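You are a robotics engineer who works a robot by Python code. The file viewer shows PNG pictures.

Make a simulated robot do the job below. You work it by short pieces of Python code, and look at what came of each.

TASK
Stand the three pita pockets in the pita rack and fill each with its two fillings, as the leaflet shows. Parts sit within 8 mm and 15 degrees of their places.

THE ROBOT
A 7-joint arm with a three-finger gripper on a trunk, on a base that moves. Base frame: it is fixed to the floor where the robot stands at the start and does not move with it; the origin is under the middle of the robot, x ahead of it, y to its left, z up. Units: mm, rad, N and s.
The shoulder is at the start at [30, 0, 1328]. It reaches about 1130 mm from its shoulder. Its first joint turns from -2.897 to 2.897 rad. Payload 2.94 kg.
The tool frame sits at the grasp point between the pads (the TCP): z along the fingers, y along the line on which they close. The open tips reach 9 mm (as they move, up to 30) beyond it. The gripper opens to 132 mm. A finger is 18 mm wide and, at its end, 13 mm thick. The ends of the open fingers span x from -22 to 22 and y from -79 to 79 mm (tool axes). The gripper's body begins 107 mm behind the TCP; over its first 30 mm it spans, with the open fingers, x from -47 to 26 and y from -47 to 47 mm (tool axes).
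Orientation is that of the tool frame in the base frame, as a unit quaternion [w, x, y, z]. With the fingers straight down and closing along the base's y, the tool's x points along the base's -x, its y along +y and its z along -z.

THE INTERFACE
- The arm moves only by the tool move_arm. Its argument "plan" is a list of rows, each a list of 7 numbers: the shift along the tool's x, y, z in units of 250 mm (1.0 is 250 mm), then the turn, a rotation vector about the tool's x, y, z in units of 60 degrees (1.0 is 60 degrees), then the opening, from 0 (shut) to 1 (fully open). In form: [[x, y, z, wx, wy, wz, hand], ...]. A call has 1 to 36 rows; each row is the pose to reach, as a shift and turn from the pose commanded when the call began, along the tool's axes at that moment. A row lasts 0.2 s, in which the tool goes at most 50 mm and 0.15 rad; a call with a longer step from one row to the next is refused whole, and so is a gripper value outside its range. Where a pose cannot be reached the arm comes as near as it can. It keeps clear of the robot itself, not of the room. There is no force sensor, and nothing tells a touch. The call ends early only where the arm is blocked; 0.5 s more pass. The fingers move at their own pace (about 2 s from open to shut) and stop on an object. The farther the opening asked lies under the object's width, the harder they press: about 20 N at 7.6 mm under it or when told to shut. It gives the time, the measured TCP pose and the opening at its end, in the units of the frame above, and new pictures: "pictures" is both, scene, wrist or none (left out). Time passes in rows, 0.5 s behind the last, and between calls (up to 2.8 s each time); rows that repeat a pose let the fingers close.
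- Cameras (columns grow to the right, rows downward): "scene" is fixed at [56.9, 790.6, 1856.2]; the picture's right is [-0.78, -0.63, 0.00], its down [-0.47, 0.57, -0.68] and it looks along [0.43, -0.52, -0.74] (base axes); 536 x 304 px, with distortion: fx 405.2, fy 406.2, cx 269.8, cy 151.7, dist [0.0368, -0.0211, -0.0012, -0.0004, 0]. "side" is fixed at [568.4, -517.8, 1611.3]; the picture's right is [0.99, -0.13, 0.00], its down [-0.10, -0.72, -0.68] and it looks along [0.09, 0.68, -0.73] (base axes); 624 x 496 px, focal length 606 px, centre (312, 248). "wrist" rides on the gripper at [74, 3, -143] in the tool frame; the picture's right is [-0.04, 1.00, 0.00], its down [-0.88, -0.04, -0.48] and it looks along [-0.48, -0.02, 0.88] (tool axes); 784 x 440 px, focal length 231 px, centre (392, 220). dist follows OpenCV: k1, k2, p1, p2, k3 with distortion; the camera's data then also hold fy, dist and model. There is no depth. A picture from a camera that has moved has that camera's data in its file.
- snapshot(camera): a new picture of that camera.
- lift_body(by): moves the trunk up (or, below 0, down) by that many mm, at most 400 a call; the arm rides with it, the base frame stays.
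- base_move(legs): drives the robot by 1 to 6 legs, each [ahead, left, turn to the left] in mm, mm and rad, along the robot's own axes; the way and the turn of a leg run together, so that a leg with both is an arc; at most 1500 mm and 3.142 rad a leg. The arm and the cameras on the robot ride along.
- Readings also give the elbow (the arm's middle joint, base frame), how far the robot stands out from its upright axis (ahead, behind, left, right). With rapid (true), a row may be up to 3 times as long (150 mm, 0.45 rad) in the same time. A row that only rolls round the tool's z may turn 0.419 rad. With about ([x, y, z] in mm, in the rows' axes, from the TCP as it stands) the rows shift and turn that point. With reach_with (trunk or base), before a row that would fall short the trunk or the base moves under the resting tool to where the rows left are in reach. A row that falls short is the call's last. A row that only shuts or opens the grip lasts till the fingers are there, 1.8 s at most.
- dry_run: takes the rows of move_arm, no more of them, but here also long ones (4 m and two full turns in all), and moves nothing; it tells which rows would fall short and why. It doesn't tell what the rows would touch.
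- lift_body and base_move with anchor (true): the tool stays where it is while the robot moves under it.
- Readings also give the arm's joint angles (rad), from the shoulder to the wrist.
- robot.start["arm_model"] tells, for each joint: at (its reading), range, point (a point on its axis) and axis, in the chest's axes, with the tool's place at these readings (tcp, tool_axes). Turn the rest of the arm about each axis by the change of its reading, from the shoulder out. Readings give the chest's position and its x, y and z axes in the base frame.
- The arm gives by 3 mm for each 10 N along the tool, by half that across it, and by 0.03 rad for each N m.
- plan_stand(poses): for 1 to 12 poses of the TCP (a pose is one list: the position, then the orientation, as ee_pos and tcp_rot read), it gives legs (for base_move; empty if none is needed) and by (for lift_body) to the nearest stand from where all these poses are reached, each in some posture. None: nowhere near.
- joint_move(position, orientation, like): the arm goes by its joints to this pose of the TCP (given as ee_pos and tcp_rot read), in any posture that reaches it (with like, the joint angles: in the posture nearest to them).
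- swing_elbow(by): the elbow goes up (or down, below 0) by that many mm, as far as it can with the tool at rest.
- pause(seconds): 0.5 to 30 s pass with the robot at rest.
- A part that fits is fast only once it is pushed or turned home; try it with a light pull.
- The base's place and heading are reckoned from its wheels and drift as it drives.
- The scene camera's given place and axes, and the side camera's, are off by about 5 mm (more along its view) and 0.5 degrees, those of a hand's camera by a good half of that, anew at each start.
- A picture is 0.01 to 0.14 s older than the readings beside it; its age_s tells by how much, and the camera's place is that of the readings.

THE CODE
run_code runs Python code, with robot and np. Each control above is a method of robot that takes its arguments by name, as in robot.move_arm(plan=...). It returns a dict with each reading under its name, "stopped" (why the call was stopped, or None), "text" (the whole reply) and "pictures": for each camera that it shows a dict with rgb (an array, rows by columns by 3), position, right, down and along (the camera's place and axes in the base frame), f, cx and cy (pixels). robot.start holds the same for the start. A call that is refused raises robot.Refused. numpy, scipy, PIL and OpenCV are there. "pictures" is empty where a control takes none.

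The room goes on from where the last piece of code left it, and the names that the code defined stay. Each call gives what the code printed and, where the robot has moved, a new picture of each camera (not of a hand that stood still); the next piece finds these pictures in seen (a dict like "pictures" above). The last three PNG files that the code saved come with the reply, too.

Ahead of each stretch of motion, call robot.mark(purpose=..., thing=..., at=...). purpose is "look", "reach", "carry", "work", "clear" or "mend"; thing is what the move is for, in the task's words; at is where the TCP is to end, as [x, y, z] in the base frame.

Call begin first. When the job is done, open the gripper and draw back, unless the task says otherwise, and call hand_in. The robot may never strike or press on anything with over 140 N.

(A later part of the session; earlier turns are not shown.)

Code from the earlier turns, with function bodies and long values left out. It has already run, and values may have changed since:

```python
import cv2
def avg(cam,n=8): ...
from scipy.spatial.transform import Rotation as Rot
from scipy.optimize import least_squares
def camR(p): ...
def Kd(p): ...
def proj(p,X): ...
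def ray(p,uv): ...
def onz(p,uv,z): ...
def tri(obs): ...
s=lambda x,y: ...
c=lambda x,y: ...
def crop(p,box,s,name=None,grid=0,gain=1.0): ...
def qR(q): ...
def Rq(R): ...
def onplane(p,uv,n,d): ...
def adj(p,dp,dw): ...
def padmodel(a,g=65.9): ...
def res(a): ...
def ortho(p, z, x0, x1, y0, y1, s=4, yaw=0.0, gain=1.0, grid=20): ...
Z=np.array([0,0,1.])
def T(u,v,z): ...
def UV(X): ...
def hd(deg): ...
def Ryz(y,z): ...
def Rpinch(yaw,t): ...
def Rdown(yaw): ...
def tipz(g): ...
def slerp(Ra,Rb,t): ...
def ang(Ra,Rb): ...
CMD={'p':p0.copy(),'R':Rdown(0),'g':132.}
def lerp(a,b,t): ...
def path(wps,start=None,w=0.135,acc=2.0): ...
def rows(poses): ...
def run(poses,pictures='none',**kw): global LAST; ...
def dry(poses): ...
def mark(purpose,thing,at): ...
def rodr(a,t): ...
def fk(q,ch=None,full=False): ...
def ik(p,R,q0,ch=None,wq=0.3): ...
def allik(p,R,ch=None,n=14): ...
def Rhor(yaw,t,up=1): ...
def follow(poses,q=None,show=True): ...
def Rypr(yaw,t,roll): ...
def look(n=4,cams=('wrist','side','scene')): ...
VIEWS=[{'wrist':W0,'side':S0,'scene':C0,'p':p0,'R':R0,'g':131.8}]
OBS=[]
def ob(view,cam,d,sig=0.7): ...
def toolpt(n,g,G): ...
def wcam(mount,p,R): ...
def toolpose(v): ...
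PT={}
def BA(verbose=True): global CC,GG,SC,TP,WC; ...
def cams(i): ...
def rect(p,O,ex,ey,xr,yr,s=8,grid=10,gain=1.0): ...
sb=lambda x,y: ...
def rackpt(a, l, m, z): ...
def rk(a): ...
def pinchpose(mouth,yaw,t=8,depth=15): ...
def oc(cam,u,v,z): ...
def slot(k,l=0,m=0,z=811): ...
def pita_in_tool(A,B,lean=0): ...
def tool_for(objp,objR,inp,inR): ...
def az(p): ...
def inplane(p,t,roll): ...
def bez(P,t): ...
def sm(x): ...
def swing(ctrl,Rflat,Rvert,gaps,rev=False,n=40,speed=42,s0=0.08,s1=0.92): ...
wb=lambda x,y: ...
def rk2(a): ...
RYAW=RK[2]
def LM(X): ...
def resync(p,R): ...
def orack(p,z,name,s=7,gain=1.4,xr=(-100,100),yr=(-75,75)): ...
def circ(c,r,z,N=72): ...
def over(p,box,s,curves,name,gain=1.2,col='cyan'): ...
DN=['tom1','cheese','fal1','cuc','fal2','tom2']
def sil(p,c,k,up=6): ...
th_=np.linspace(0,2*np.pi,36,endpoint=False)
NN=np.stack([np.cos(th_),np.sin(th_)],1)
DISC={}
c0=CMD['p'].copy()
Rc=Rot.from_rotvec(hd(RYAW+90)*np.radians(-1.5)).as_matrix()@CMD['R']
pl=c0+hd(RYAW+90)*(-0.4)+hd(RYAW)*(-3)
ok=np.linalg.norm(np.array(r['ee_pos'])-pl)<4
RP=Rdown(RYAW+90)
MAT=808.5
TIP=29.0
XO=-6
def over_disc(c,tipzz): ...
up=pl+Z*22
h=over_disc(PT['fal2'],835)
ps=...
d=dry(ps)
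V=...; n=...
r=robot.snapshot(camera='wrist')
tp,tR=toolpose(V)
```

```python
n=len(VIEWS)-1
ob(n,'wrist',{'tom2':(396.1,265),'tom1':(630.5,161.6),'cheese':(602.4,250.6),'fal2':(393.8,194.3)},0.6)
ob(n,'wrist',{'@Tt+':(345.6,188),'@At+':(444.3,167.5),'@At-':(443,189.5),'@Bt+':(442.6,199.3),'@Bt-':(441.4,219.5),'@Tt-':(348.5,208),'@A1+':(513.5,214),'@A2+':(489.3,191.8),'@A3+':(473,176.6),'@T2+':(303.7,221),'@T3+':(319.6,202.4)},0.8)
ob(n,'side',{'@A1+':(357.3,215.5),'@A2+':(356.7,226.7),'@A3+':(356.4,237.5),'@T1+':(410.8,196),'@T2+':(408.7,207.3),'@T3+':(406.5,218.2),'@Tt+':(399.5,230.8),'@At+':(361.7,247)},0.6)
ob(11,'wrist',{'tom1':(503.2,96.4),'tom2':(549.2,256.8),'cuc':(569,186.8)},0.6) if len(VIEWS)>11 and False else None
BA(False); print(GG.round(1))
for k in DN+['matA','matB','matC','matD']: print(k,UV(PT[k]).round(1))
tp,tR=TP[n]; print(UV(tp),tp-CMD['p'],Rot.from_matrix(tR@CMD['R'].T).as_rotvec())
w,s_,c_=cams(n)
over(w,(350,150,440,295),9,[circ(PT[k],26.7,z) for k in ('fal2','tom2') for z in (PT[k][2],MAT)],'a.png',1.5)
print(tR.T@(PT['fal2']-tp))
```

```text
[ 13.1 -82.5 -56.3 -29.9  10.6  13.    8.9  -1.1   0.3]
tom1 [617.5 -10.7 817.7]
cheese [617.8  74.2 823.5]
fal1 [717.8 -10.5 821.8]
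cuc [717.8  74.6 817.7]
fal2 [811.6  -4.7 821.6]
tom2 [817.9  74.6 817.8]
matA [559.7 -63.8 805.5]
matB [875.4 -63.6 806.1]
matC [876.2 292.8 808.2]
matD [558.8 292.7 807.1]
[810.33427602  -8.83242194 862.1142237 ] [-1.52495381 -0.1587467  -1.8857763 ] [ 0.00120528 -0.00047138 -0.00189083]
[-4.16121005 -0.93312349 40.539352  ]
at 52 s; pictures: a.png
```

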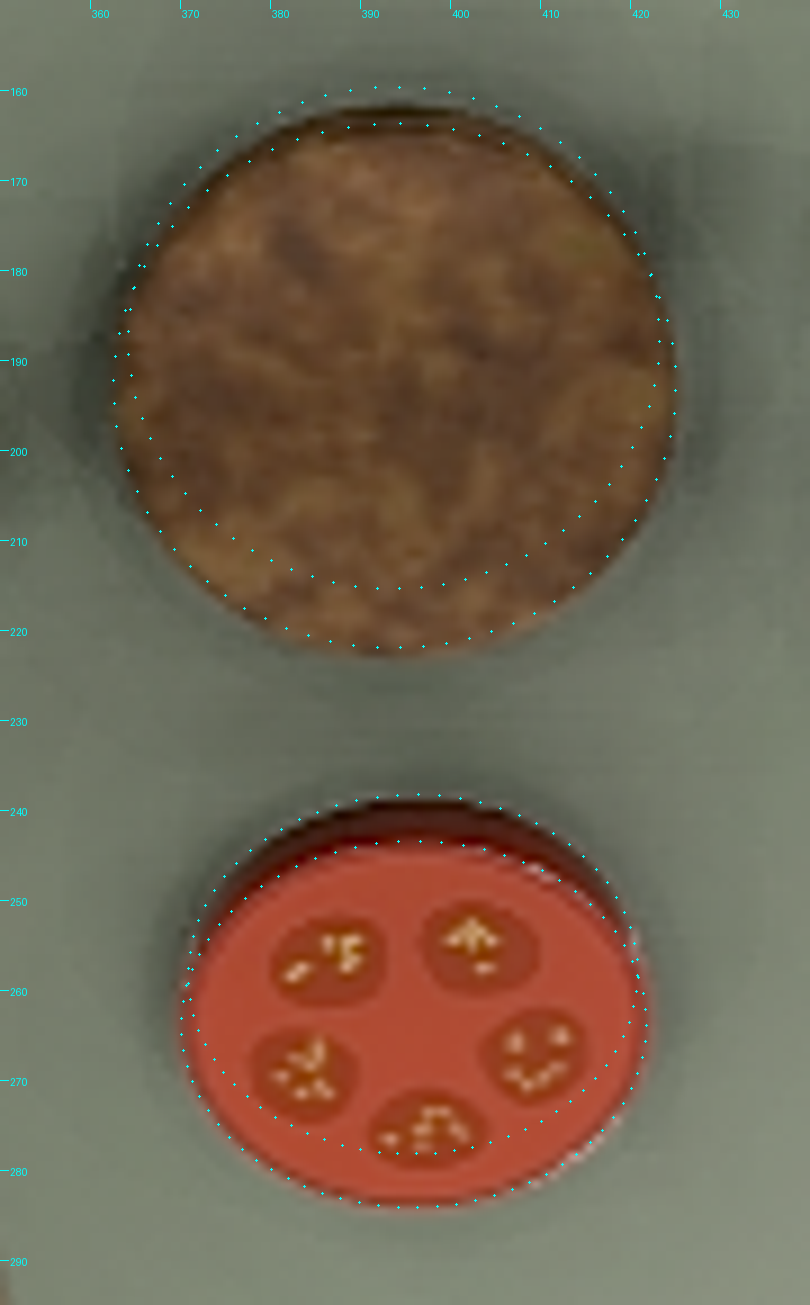

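```python
def qgap(poses):
    out=[];h=CMD['g']
    for i,(p,R,g) in enumerate(poses):
        j=i
        while j+1<len(poses) and abs(poses[j+1][2]-poses[j][2])>1e-6 and (poses[j+1][2]-poses[j][2])*(g-h)>0: j+=1
        goal=poses[j][2]
        if abs(g-h)>=3.9: h=goal if abs(goal-g)<3.9 else g
        out.append((p,R,h))
    return out
PT['fal2']=T(811.6,-3.5,821.6); MAT=808.8; TIP=28.9
CMD['p']=tp.copy()
gA=over_disc(PT['fal2'],MAT+3)
mark('reach','falafel for the left pita',gA)
r=run(qgap(path([(gA,RP,64,12)]))+[(gA,RP,56),(gA,RP,51),(gA,RP,46.5)],pictures='wrist')
crop(r['pictures']['wrist'],(310,130,490,310),6,'a.png',10,1.5)
print(np.array(r['ee_pos'])-gA)
```

```text
7 rows t 54.4 uvz [811.6 -10.5 843.2] err [ 0.6 -0.9  2.5] [ 0.001  0.002 -0.003] gap 53.4 q [-0.281, 1.196, 0.4, 0.668, 0.003, 0.873, -1.51] stop None
[ 0.62512825 -0.87555975  2.5       ]
at 54 s; pictures: scene, wrist, side, a.png
```

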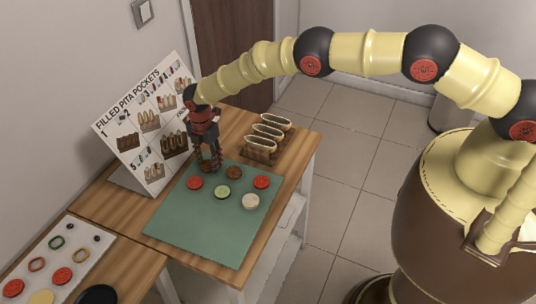

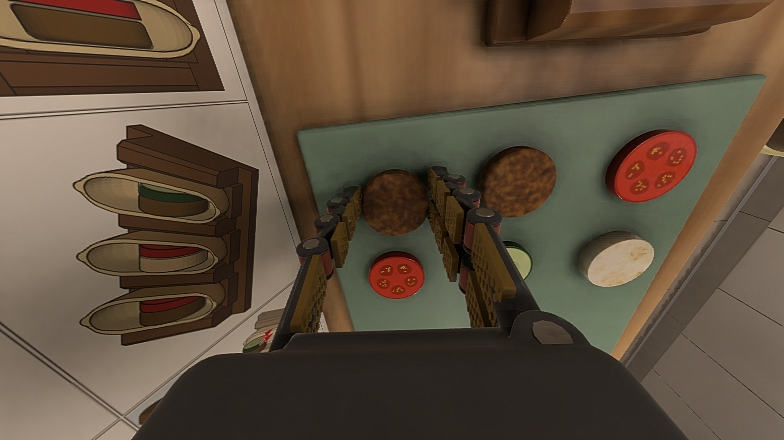

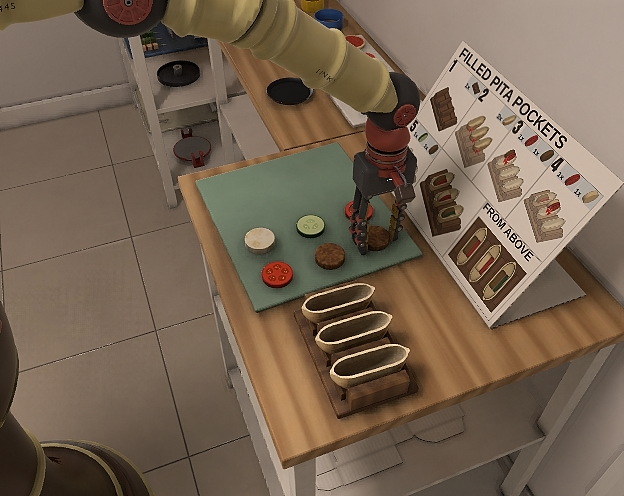

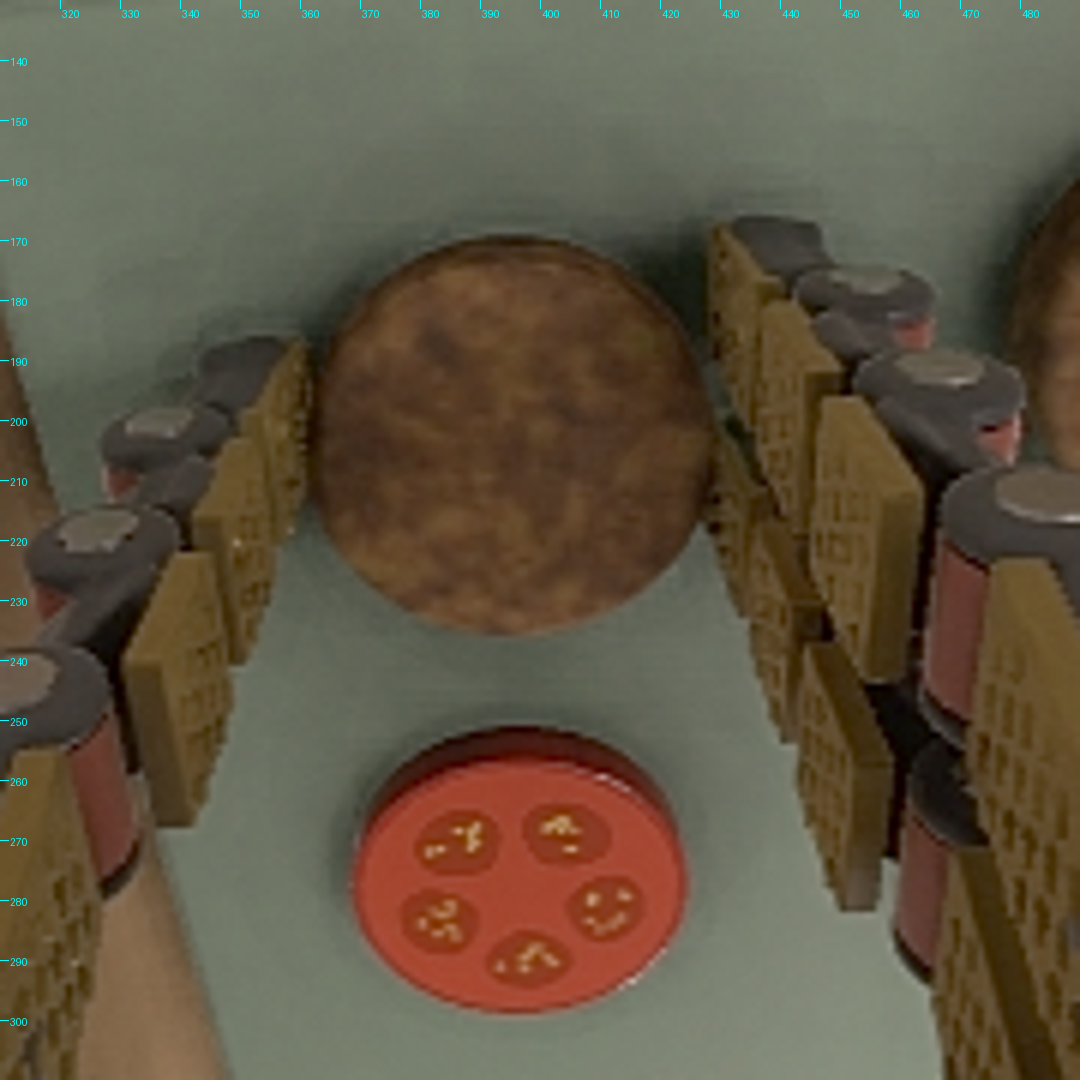

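```python
V=look(); n=len(VIEWS)-1
def warp_match(pa,pb,X,rad=22,s=3):
    # shift (mm) of the top face at X between two pictures
    def r_(p):
        xs=np.arange(-rad,rad,1/s); A,B=np.meshgrid(xs,xs); P=X+A[...,None]*[1,0,0]+B[...,None]*[0,1,0]
        uv=(proj(p,P.reshape(-1,3))-.5).reshape(*A.shape,2).astype(np.float32)
        return cv2.GaussianBlur(cv2.remap(p['rgb'],uv[...,0],uv[...,1],cv2.INTER_CUBIC).astype(np.float32),(0,0),1.5)
    a,b=r_(pa),r_(pb); m=5*s
    c=cv2.matchTemplate(b,a[m:-m,m:-m],cv2.TM_CCOEFF_NORMED); j,i=np.unravel_index(c.argmax(),c.shape)
    def sub(v,k): return k+(0.5*(v[k-1]-v[k+1])/(v[k-1]-2*v[k]+v[k+1]) if 0<k<len(v)-1 else 0)
    return X+np.array([sub(c[j],i)-m,sub(c[:,i],j)-m,0])/s,c.max()
REF=n-1
def auto(n,names,ref=None):
    wr=cams(ref or REF)[0]; w=cams(n)[0]
    for k in names:
        X,q=warp_match(wr,w,PT[k]); print(k,(X-PT[k]).round(1),round(q,2))
        if q>0.7: OBS.append((n,'wrist',k,proj(w,X)[0],0.4))
auto(n,['tom1','tom2','cheese'])
BA(False); tp,tR=TP[n]; print(UV(tp),tp-CMD['p'],Rot.from_matrix(tR@CMD['R'].T).as_rotvec(),toolpose(V)[0]-CMD['p'])
w,s_,c_=cams(n)
X,q=warp_match(cams(REF)[0],w,PT['fal2']); print(UV(X),q,tR.T@(X-tp))
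over(s_,(330,190,430,270),11,[circ(X,26.7,821.6),np.array([tp+tR@np.array([x,y,TIP]) for x in np.arange(-22,22.1,2) for y in (26.7,39.7)])],'a.png',1.4);
```

```text
tom1 [-0.7 -0.4  0. ] 0.98
tom2 [0.2 0.1 0. ] 0.95
cheese [-1.1  0.   0. ] 0.99
[810.73456322  -9.64637027 842.06881992] [-0.42013259 -0.28799532  1.36881992] [ 0.00097539  0.00250841 -0.00243555] [-0.31380871 -0.53217911  1.76062484]
[811.39843552  -4.56181672 821.59386816] 0.85559815 [-5.08659194 -0.37267417 20.48181528]
at 54 s; pictures: a.png
```

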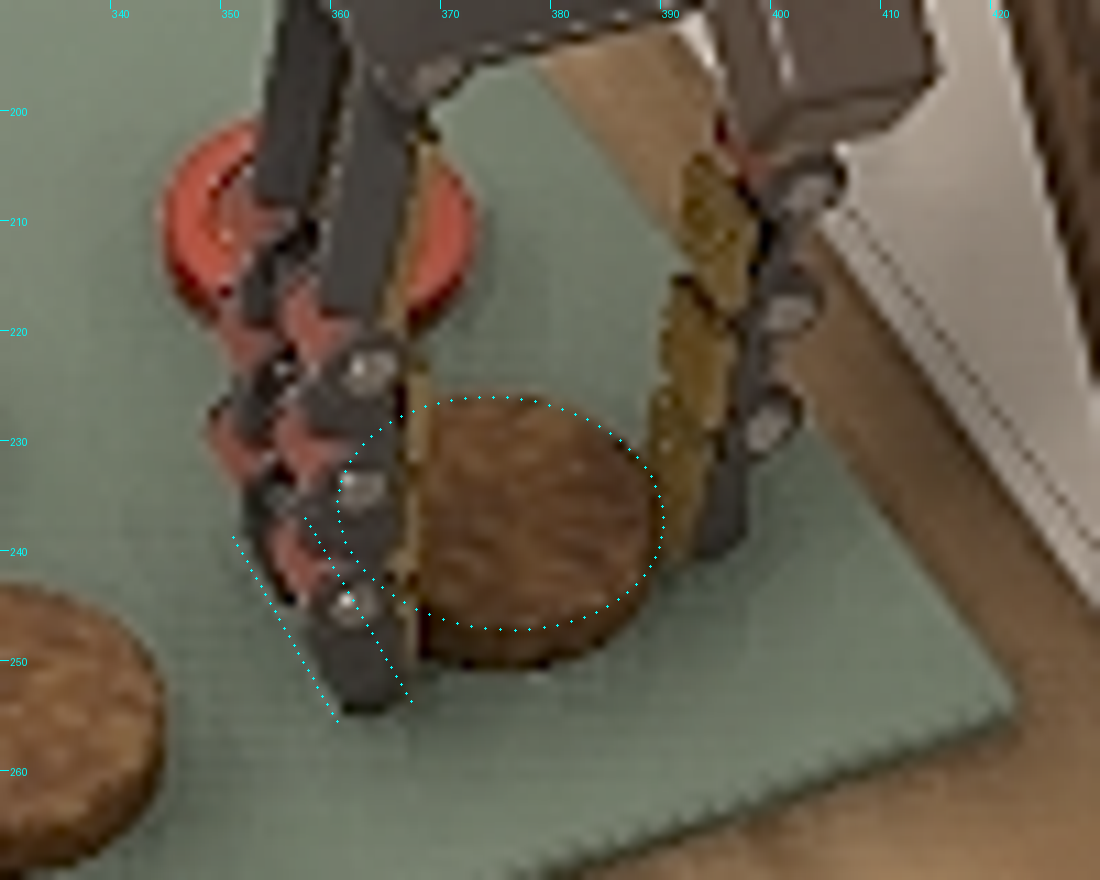

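```python
CMD['p']=tp.copy(); c0=tp.copy()
d=PT['tom2']-T(811.4,-4.3,0); d[2]=0
st=c0+d+Z*9.5
mark('carry','falafel onto the tomato slice',st)
run(path([(c0+Z*22,RP,46.5,14,10),(c0+d+Z*22,RP,46.5,28,10),(st,RP,46.5,9)]))
V=look(); n=len(VIEWS)-1
auto(n,['tom1','cheese','fal1'],ref=REF)
BA(False); tp,tR=TP[n]; print(UV(tp),tp-CMD['p'],Rot.from_matrix(tR@CMD['R'].T).as_rotvec(),toolpose(V)[0]-CMD['p'])
w,s_,c_=cams(n)
over(w,(330,140,460,270),8,[circ(PT['tom2'],26.7,z) for z in (MAT,817.8,831)],'a.png',1.5)
over(s_,(320,165,410,240),11,[],'b.png',1.4);
```

```text
8 rows t 56.3 uvz [819.7  67.1 852.2] err [ 2.8 -1.4  0.6] [ 0.001  0.002 -0.003] gap 53.4 q [-0.38, 1.222, 0.365, 0.641, 0.003, 0.909, -1.41] stop None
tom1 [2.  0.1 0. ] 0.57
cheese [ 2.  -0.3  0. ] 0.93
fal1 [ 2.  -1.2  0. ] 0.78
[818.96938878  68.85618868 852.01593682] [1.60096036 0.04424548 0.4471169 ] [ 0.0010953   0.00318348 -0.00302384] [ 2.56706705 -0.21089821  0.10350029]
at 56 s; pictures: scene, wrist, side, a.png, b.png
```

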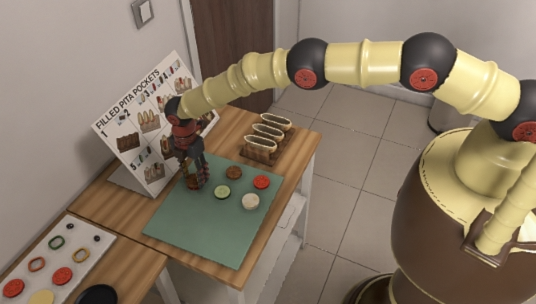

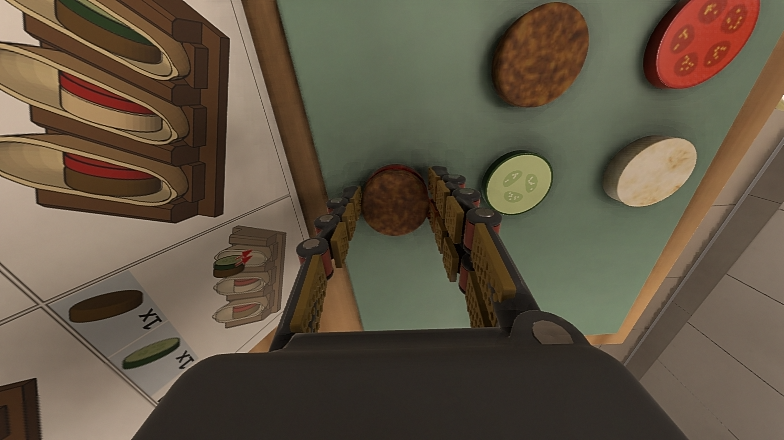

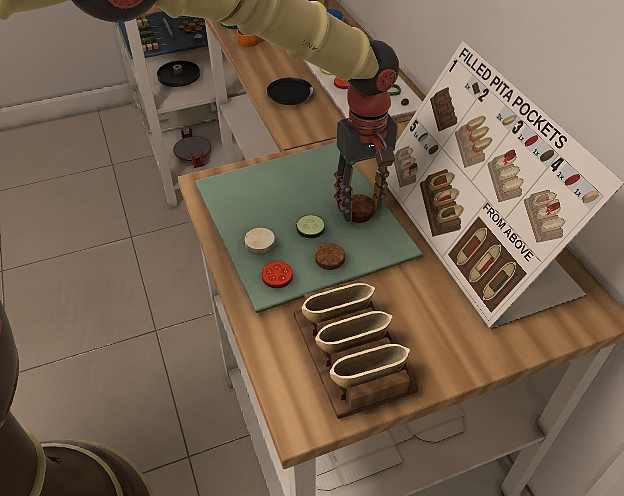

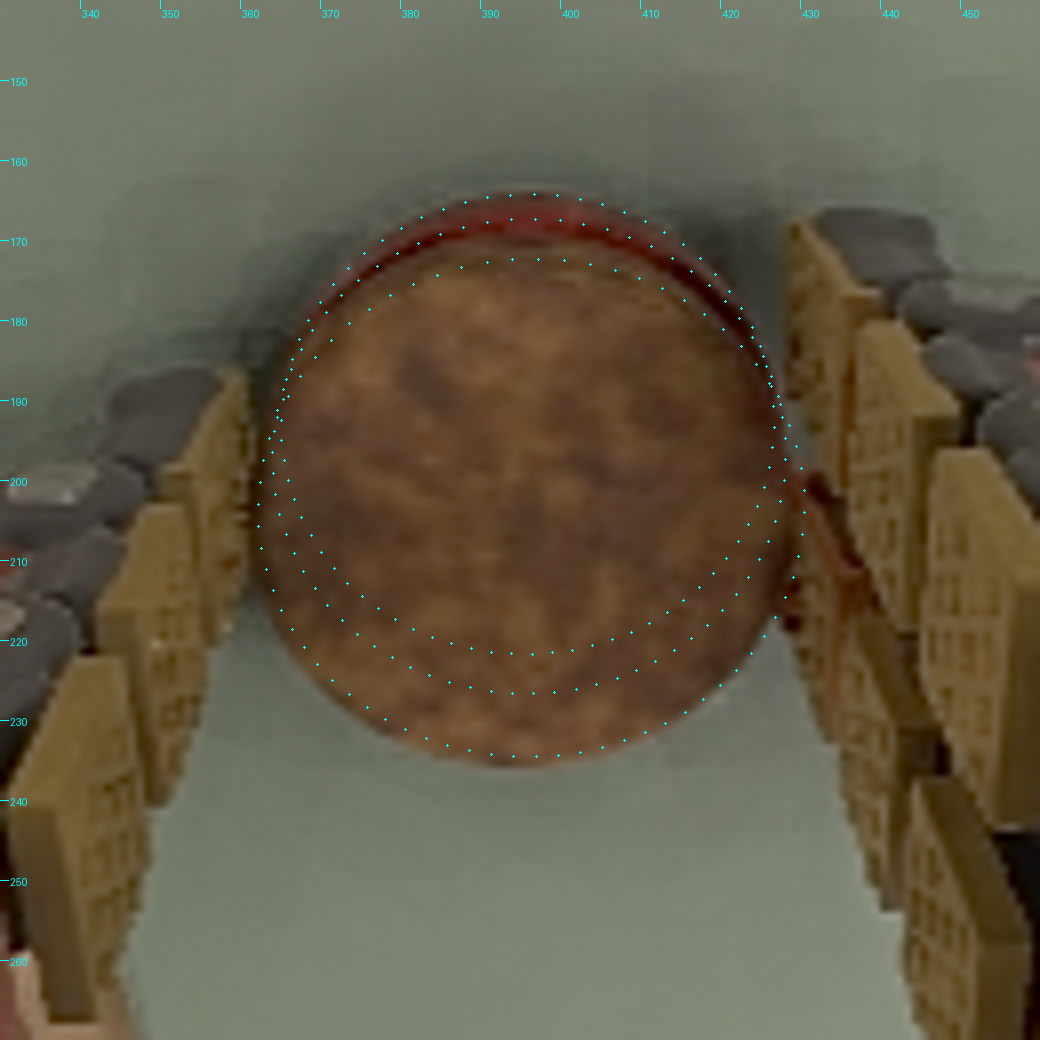

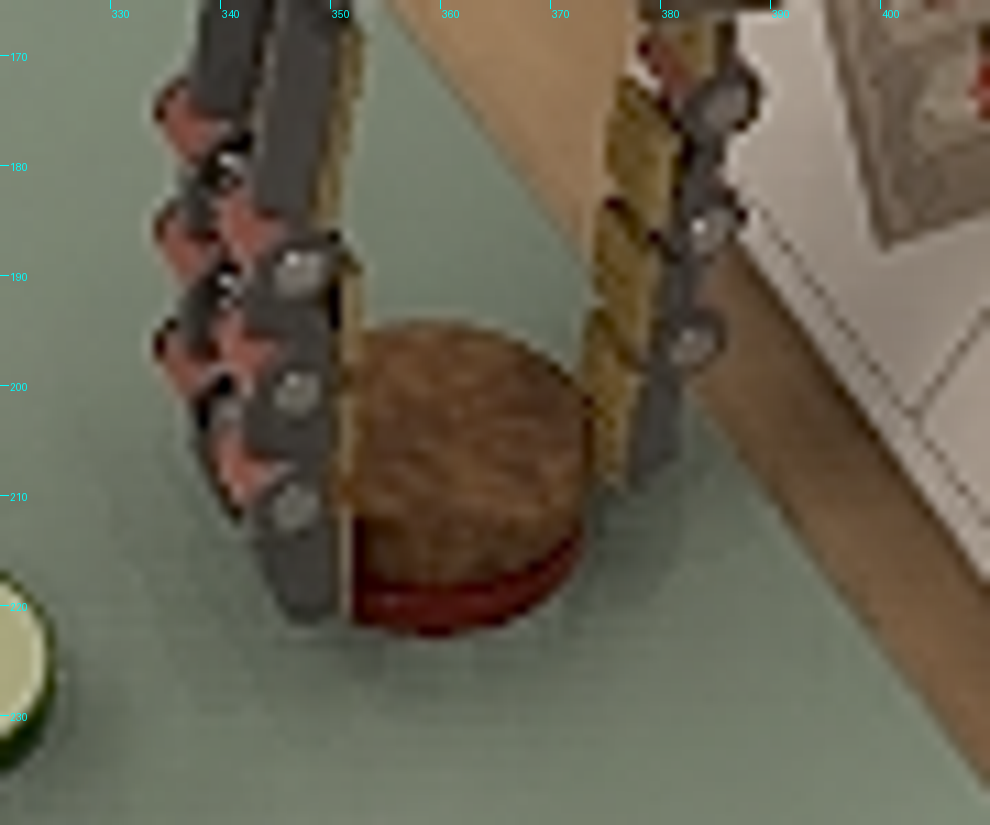

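```python
CMD['p']=tp.copy(); c0=tp.copy()
gB=c0-hd(RYAW)*0.6-hd(RYAW+90)*0.5; gB[2]=MAT+1.2+TIP
mark('reach','falafel and tomato together',gB)
r=run([(c0,RP,61)]+path([(gB,RP,61,7)],start=(c0,RP,61))+[(gB,RP,55.5),(gB,RP,50.5),(gB,RP,45)],pictures='wrist')
crop(r['pictures']['wrist'],(330,140,460,270),7,'c.png',10,1.5)
lift=gB+Z*25
mark('carry','falafel and tomato',lift)
run(path([(lift,RP,45,14)]))
V=look(); n=len(VIEWS)-1
crop(V['wrist'],(330,140,460,270),8,'a.png',10,1.5)
crop(V['side'],(320,160,410,240),11,'b.png',10,1.4);
```

```text
8 rows t 60.3 uvz [817.6  69.8 840.3] err [-1.1  1.2  1.4] [ 0.     0.    -0.003] gap 53.4 q [-0.38, 1.248, 0.358, 0.625, 0.0, 0.902, -1.408] stop None
4 rows t 61.5 uvz [818.1  68.7 863.3] err [-0.3  0.2 -0.6] [-0.003  0.002 -0.003] gap 53.4 q [-0.382, 1.197, 0.367, 0.658, -0.002, 0.915, -1.407] stop None
at 61 s; pictures: scene, wrist, side, c.png, a.png, b.png
```

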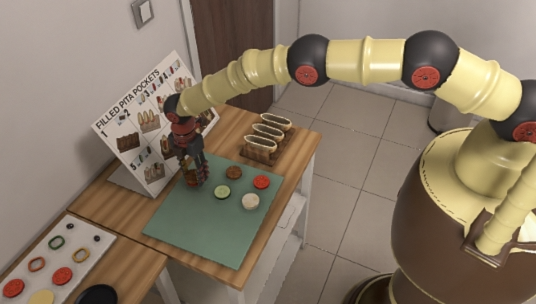

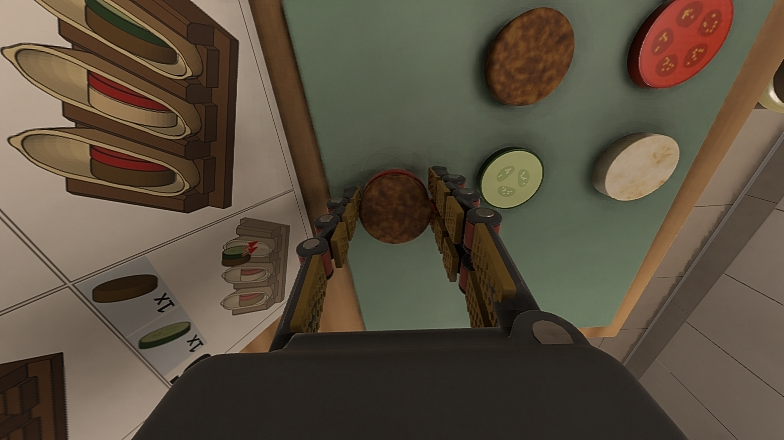

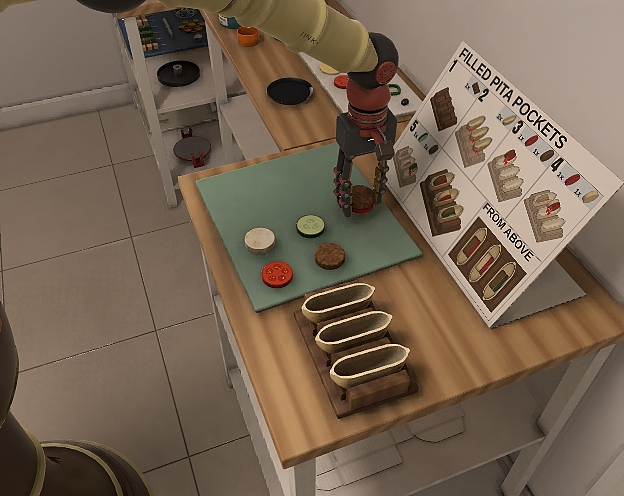

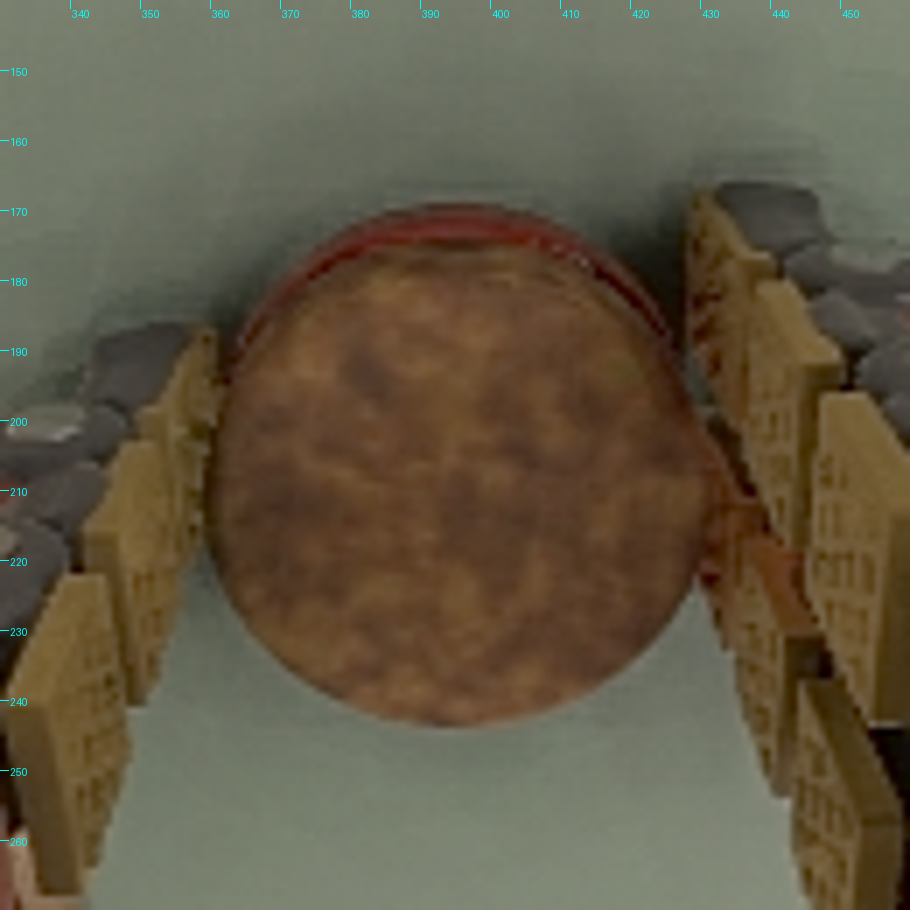

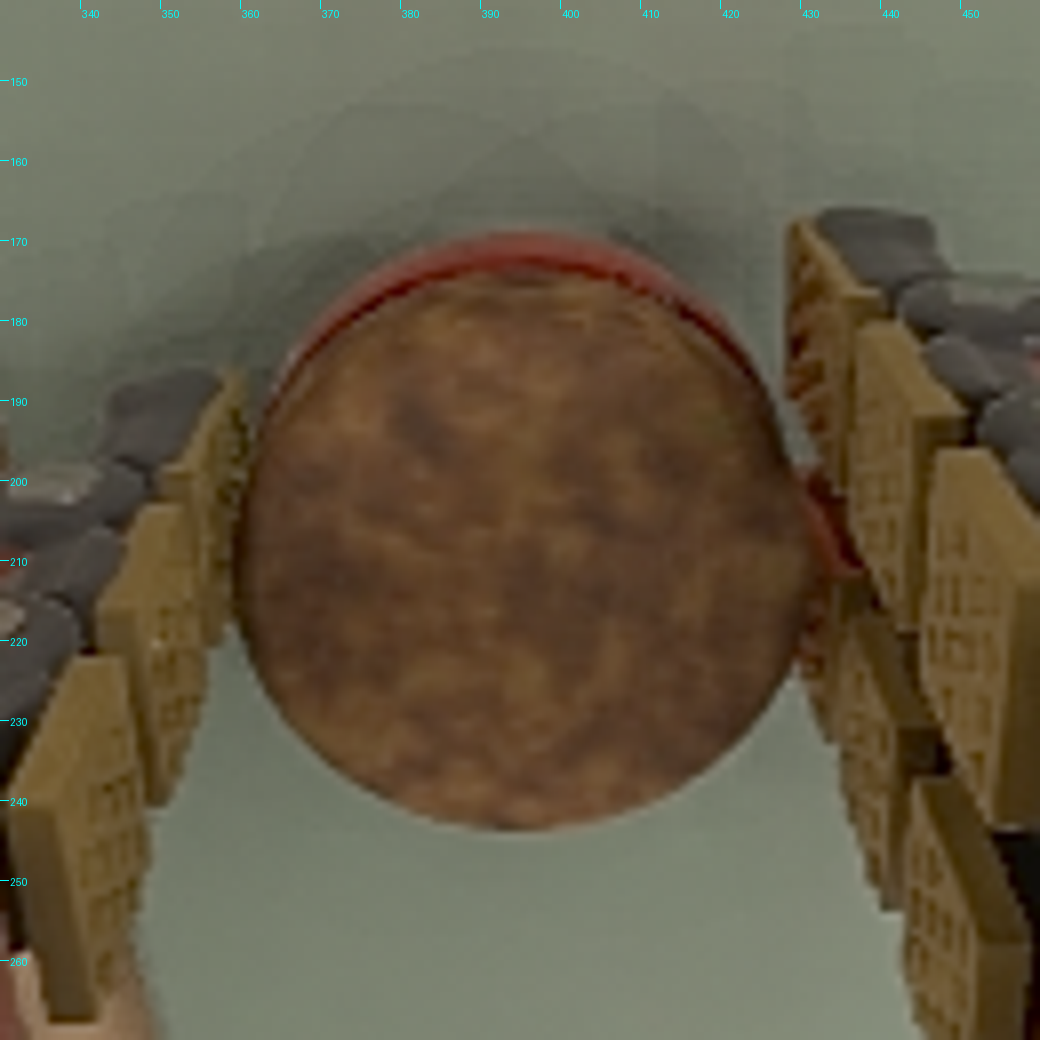

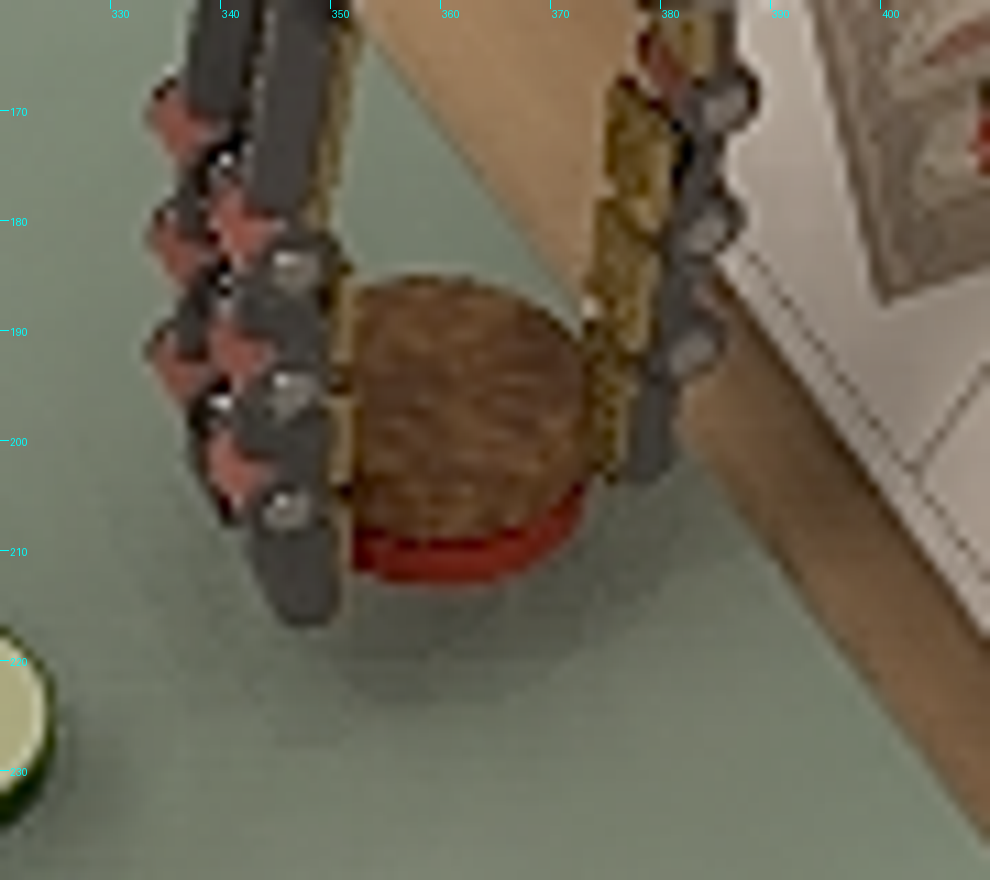

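```python
w,s_,c_=cams(n)
orack(s_,865,'a.png',gain=1.0); orack(c_,865,'b.png',gain=1.0)
def Rins(t,phi=5): return Rypr(RYAW-90,t,180-phi)
SP=np.array([-5.8,0,19.6])
RI=Rins(3); hv=slot(0,l=0,m=-1,z=865+26.7+12)-RI@SP
c0=CMD['p'].copy()
mid=T(720,-10,915)
ps=path([(c0+Z*22+(mid-c0)*0.12,slerp(RP,RI,0.05),45,25,25),(mid,slerp(RP,RI,0.8),45,35,50),(hv,RI,45,30)],w=0.13)
follow(ps); dry(ps);
```

```text
tip [816.  66. 839.] wrist [ 764.  297. 1137.] [-0.38  1.2   0.36  0.65 -0.02  0.92 -1.4 ] 0.0
tip [809.  59. 855.] wrist [ 756.  303. 1152.] [-0.39  1.15  0.38  0.69 -0.08  0.93 -1.36] 0.0
tip [797.  47. 864.] wrist [ 742.  324. 1157.] [-0.42  1.12  0.4   0.72 -0.22  0.96 -1.24] 0.0
tip [788.  36. 868.] wrist [ 729.  345. 1152.] [-0.45  1.12  0.41  0.72 -0.36  1.01 -1.14] 0.0
tip [778.  25. 872.] wrist [ 717.  365. 1143.] [-0.48  1.13  0.41  0.72 -0.48  1.07 -1.06] 0.0
tip [769.  14. 876.] wrist [ 704.  384. 1129.] [-0.51  1.15  0.42  0.71 -0.58  1.13 -0.98] 0.0
tip [759.   4. 881.] wrist [ 692.  400. 1113.] [-0.54  1.18  0.42  0.7  -0.68  1.21 -0.92] 0.0
tip [750.  -6. 886.] wrist [ 680.  414. 1093.] [-0.56  1.21  0.42  0.68 -0.77  1.29 -0.87] 0.0
tip [740. -16. 891.] wrist [ 668.  425. 1071.] [-0.58  1.25  0.41  0.67 -0.85  1.37 -0.83] 0.0
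tip [730. -28. 896.] wrist [ 657.  430. 1046.] [-0.6   1.29  0.41  0.66 -0.93  1.45 -0.79] 0.0
tip [719. -44. 901.] wrist [ 646.  428. 1019.] [-0.6   1.33  0.41  0.65 -1.01  1.53 -0.76] 0.0
tip [707. -68. 905.] wrist [637. 413. 989.] [-0.59  1.35  0.43  0.66 -1.1   1.59 -0.72] 0.0
tip [696. -94. 907.] wrist [632. 390. 966.] [-0.57  1.36  0.45  0.68 -1.17  1.62 -0.69] 0.0
tip [ 685. -121.  908.] wrist [628. 365. 945.] [-0.54  1.37  0.47  0.69 -1.23  1.65 -0.66] 0.0
tip [ 677. -141.  909.] wrist [625. 345. 930.] [-0.52  1.38  0.49  0.7  -1.28  1.67 -0.64] 0.0
tip [ 675. -147.  909.] wrist [624. 339. 925.] [-0.51  1.38  0.49  0.7  -1.3   1.68 -0.63] 0.0
every row is in reach
at 61 s; pictures: scene, wrist, side, a.png, b.png
```

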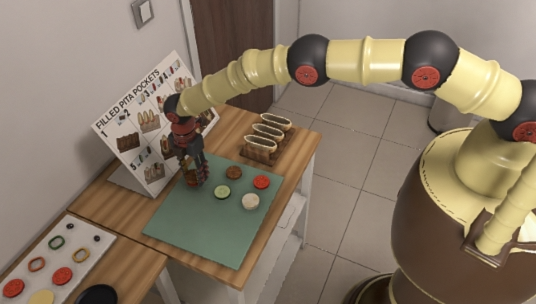

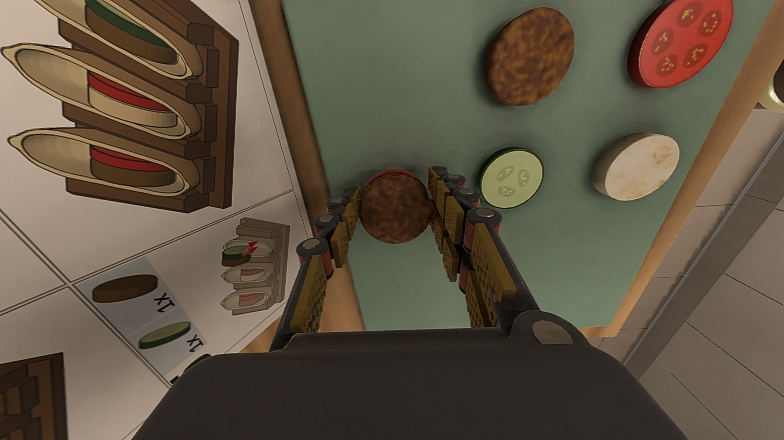

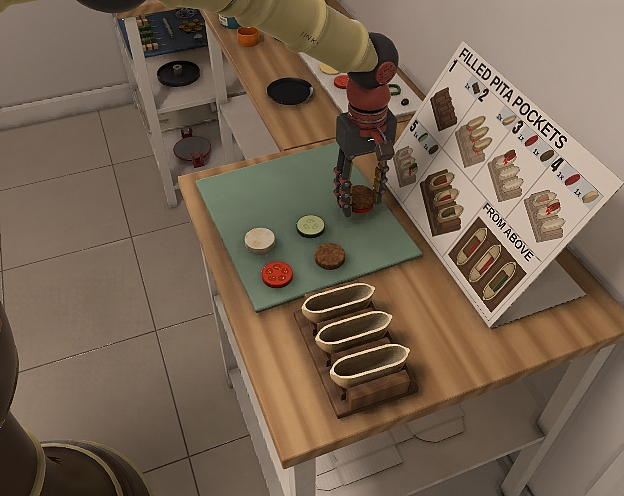

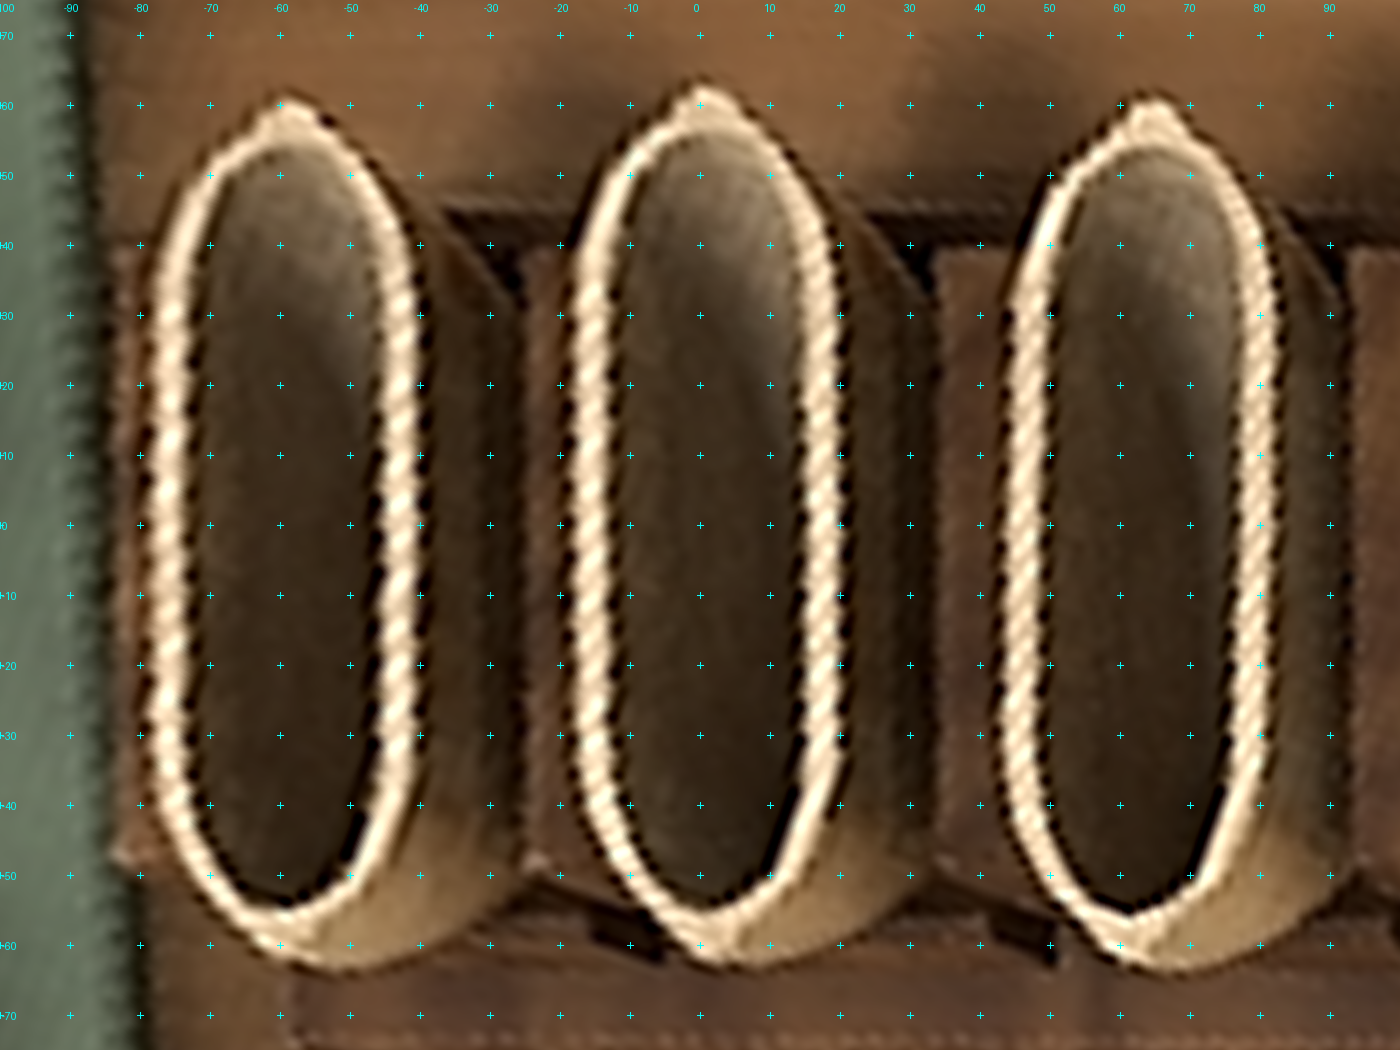

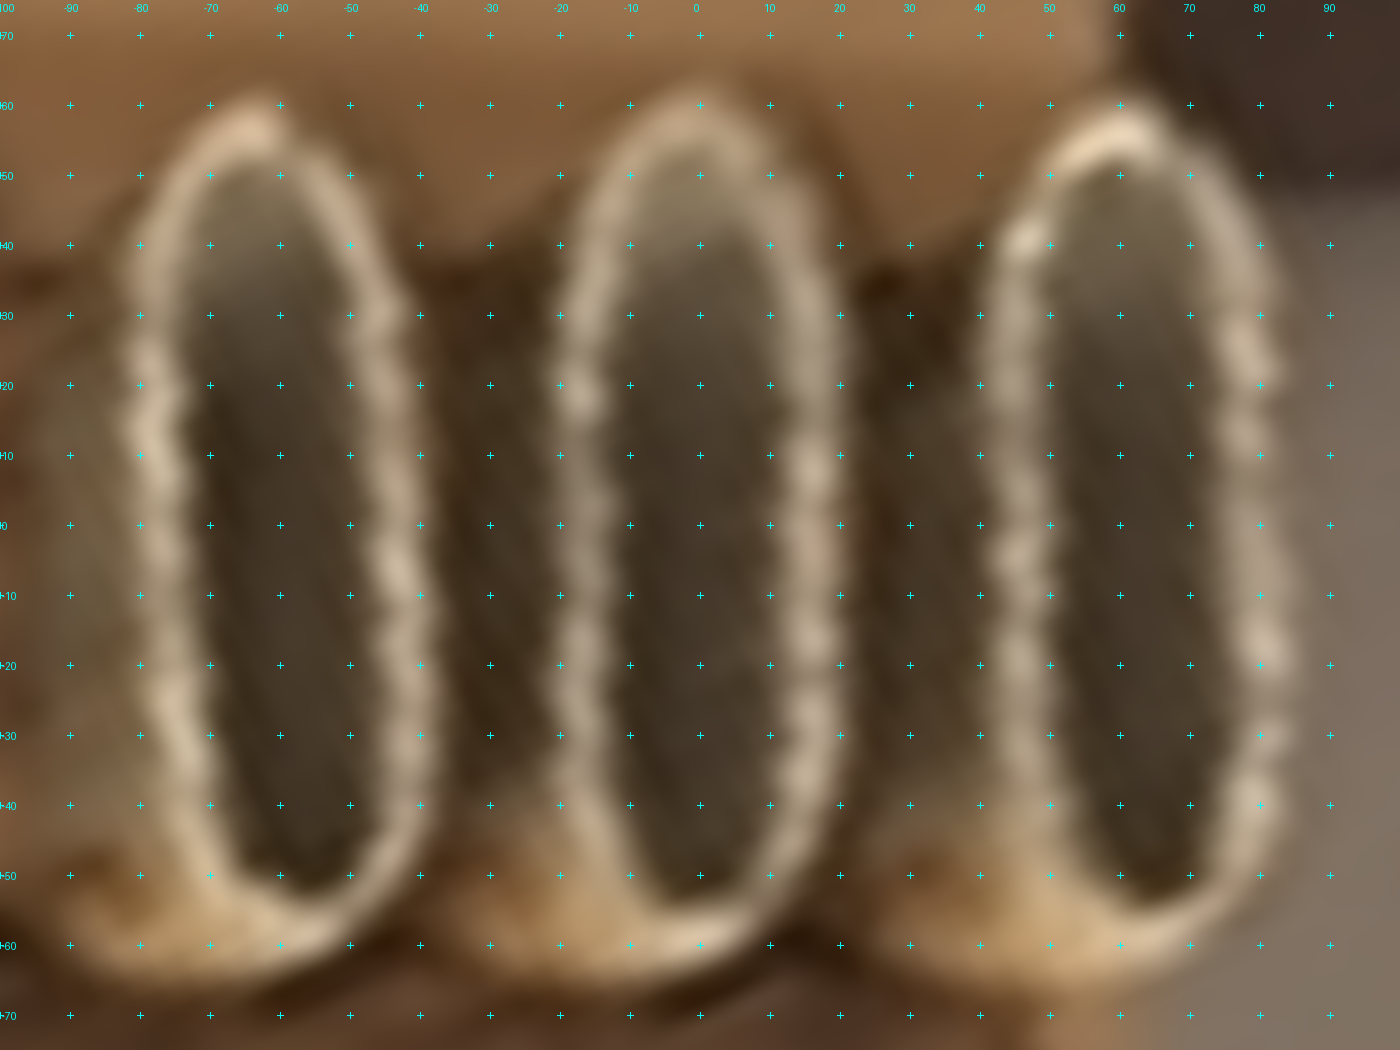

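```python
mark('carry','falafel and tomato into the left pita',hv)
run(ps); V=look(); n=len(VIEWS)-1
crop(V['wrist'],(290,130,500,330),7,'a.png',10,1.4)
crop(V['side'],(280,220,420,360),9,'b.png',10,1.3)
crop(V['scene'],(215,100,305,190),12,'c.png',10,1.3)
```

```text
16 rows t 65.0 uvz [ 677.8 -117.4  912.2] err [1.2 0.2 1.7] [-0.002 -0.001 -0.   ] gap 53.4 q [-0.518, 1.368, 0.51, 0.688, -1.29, 1.688, -0.632] stop None
at 65 s; pictures: scene, wrist, side, a.png, b.png, c.png
```

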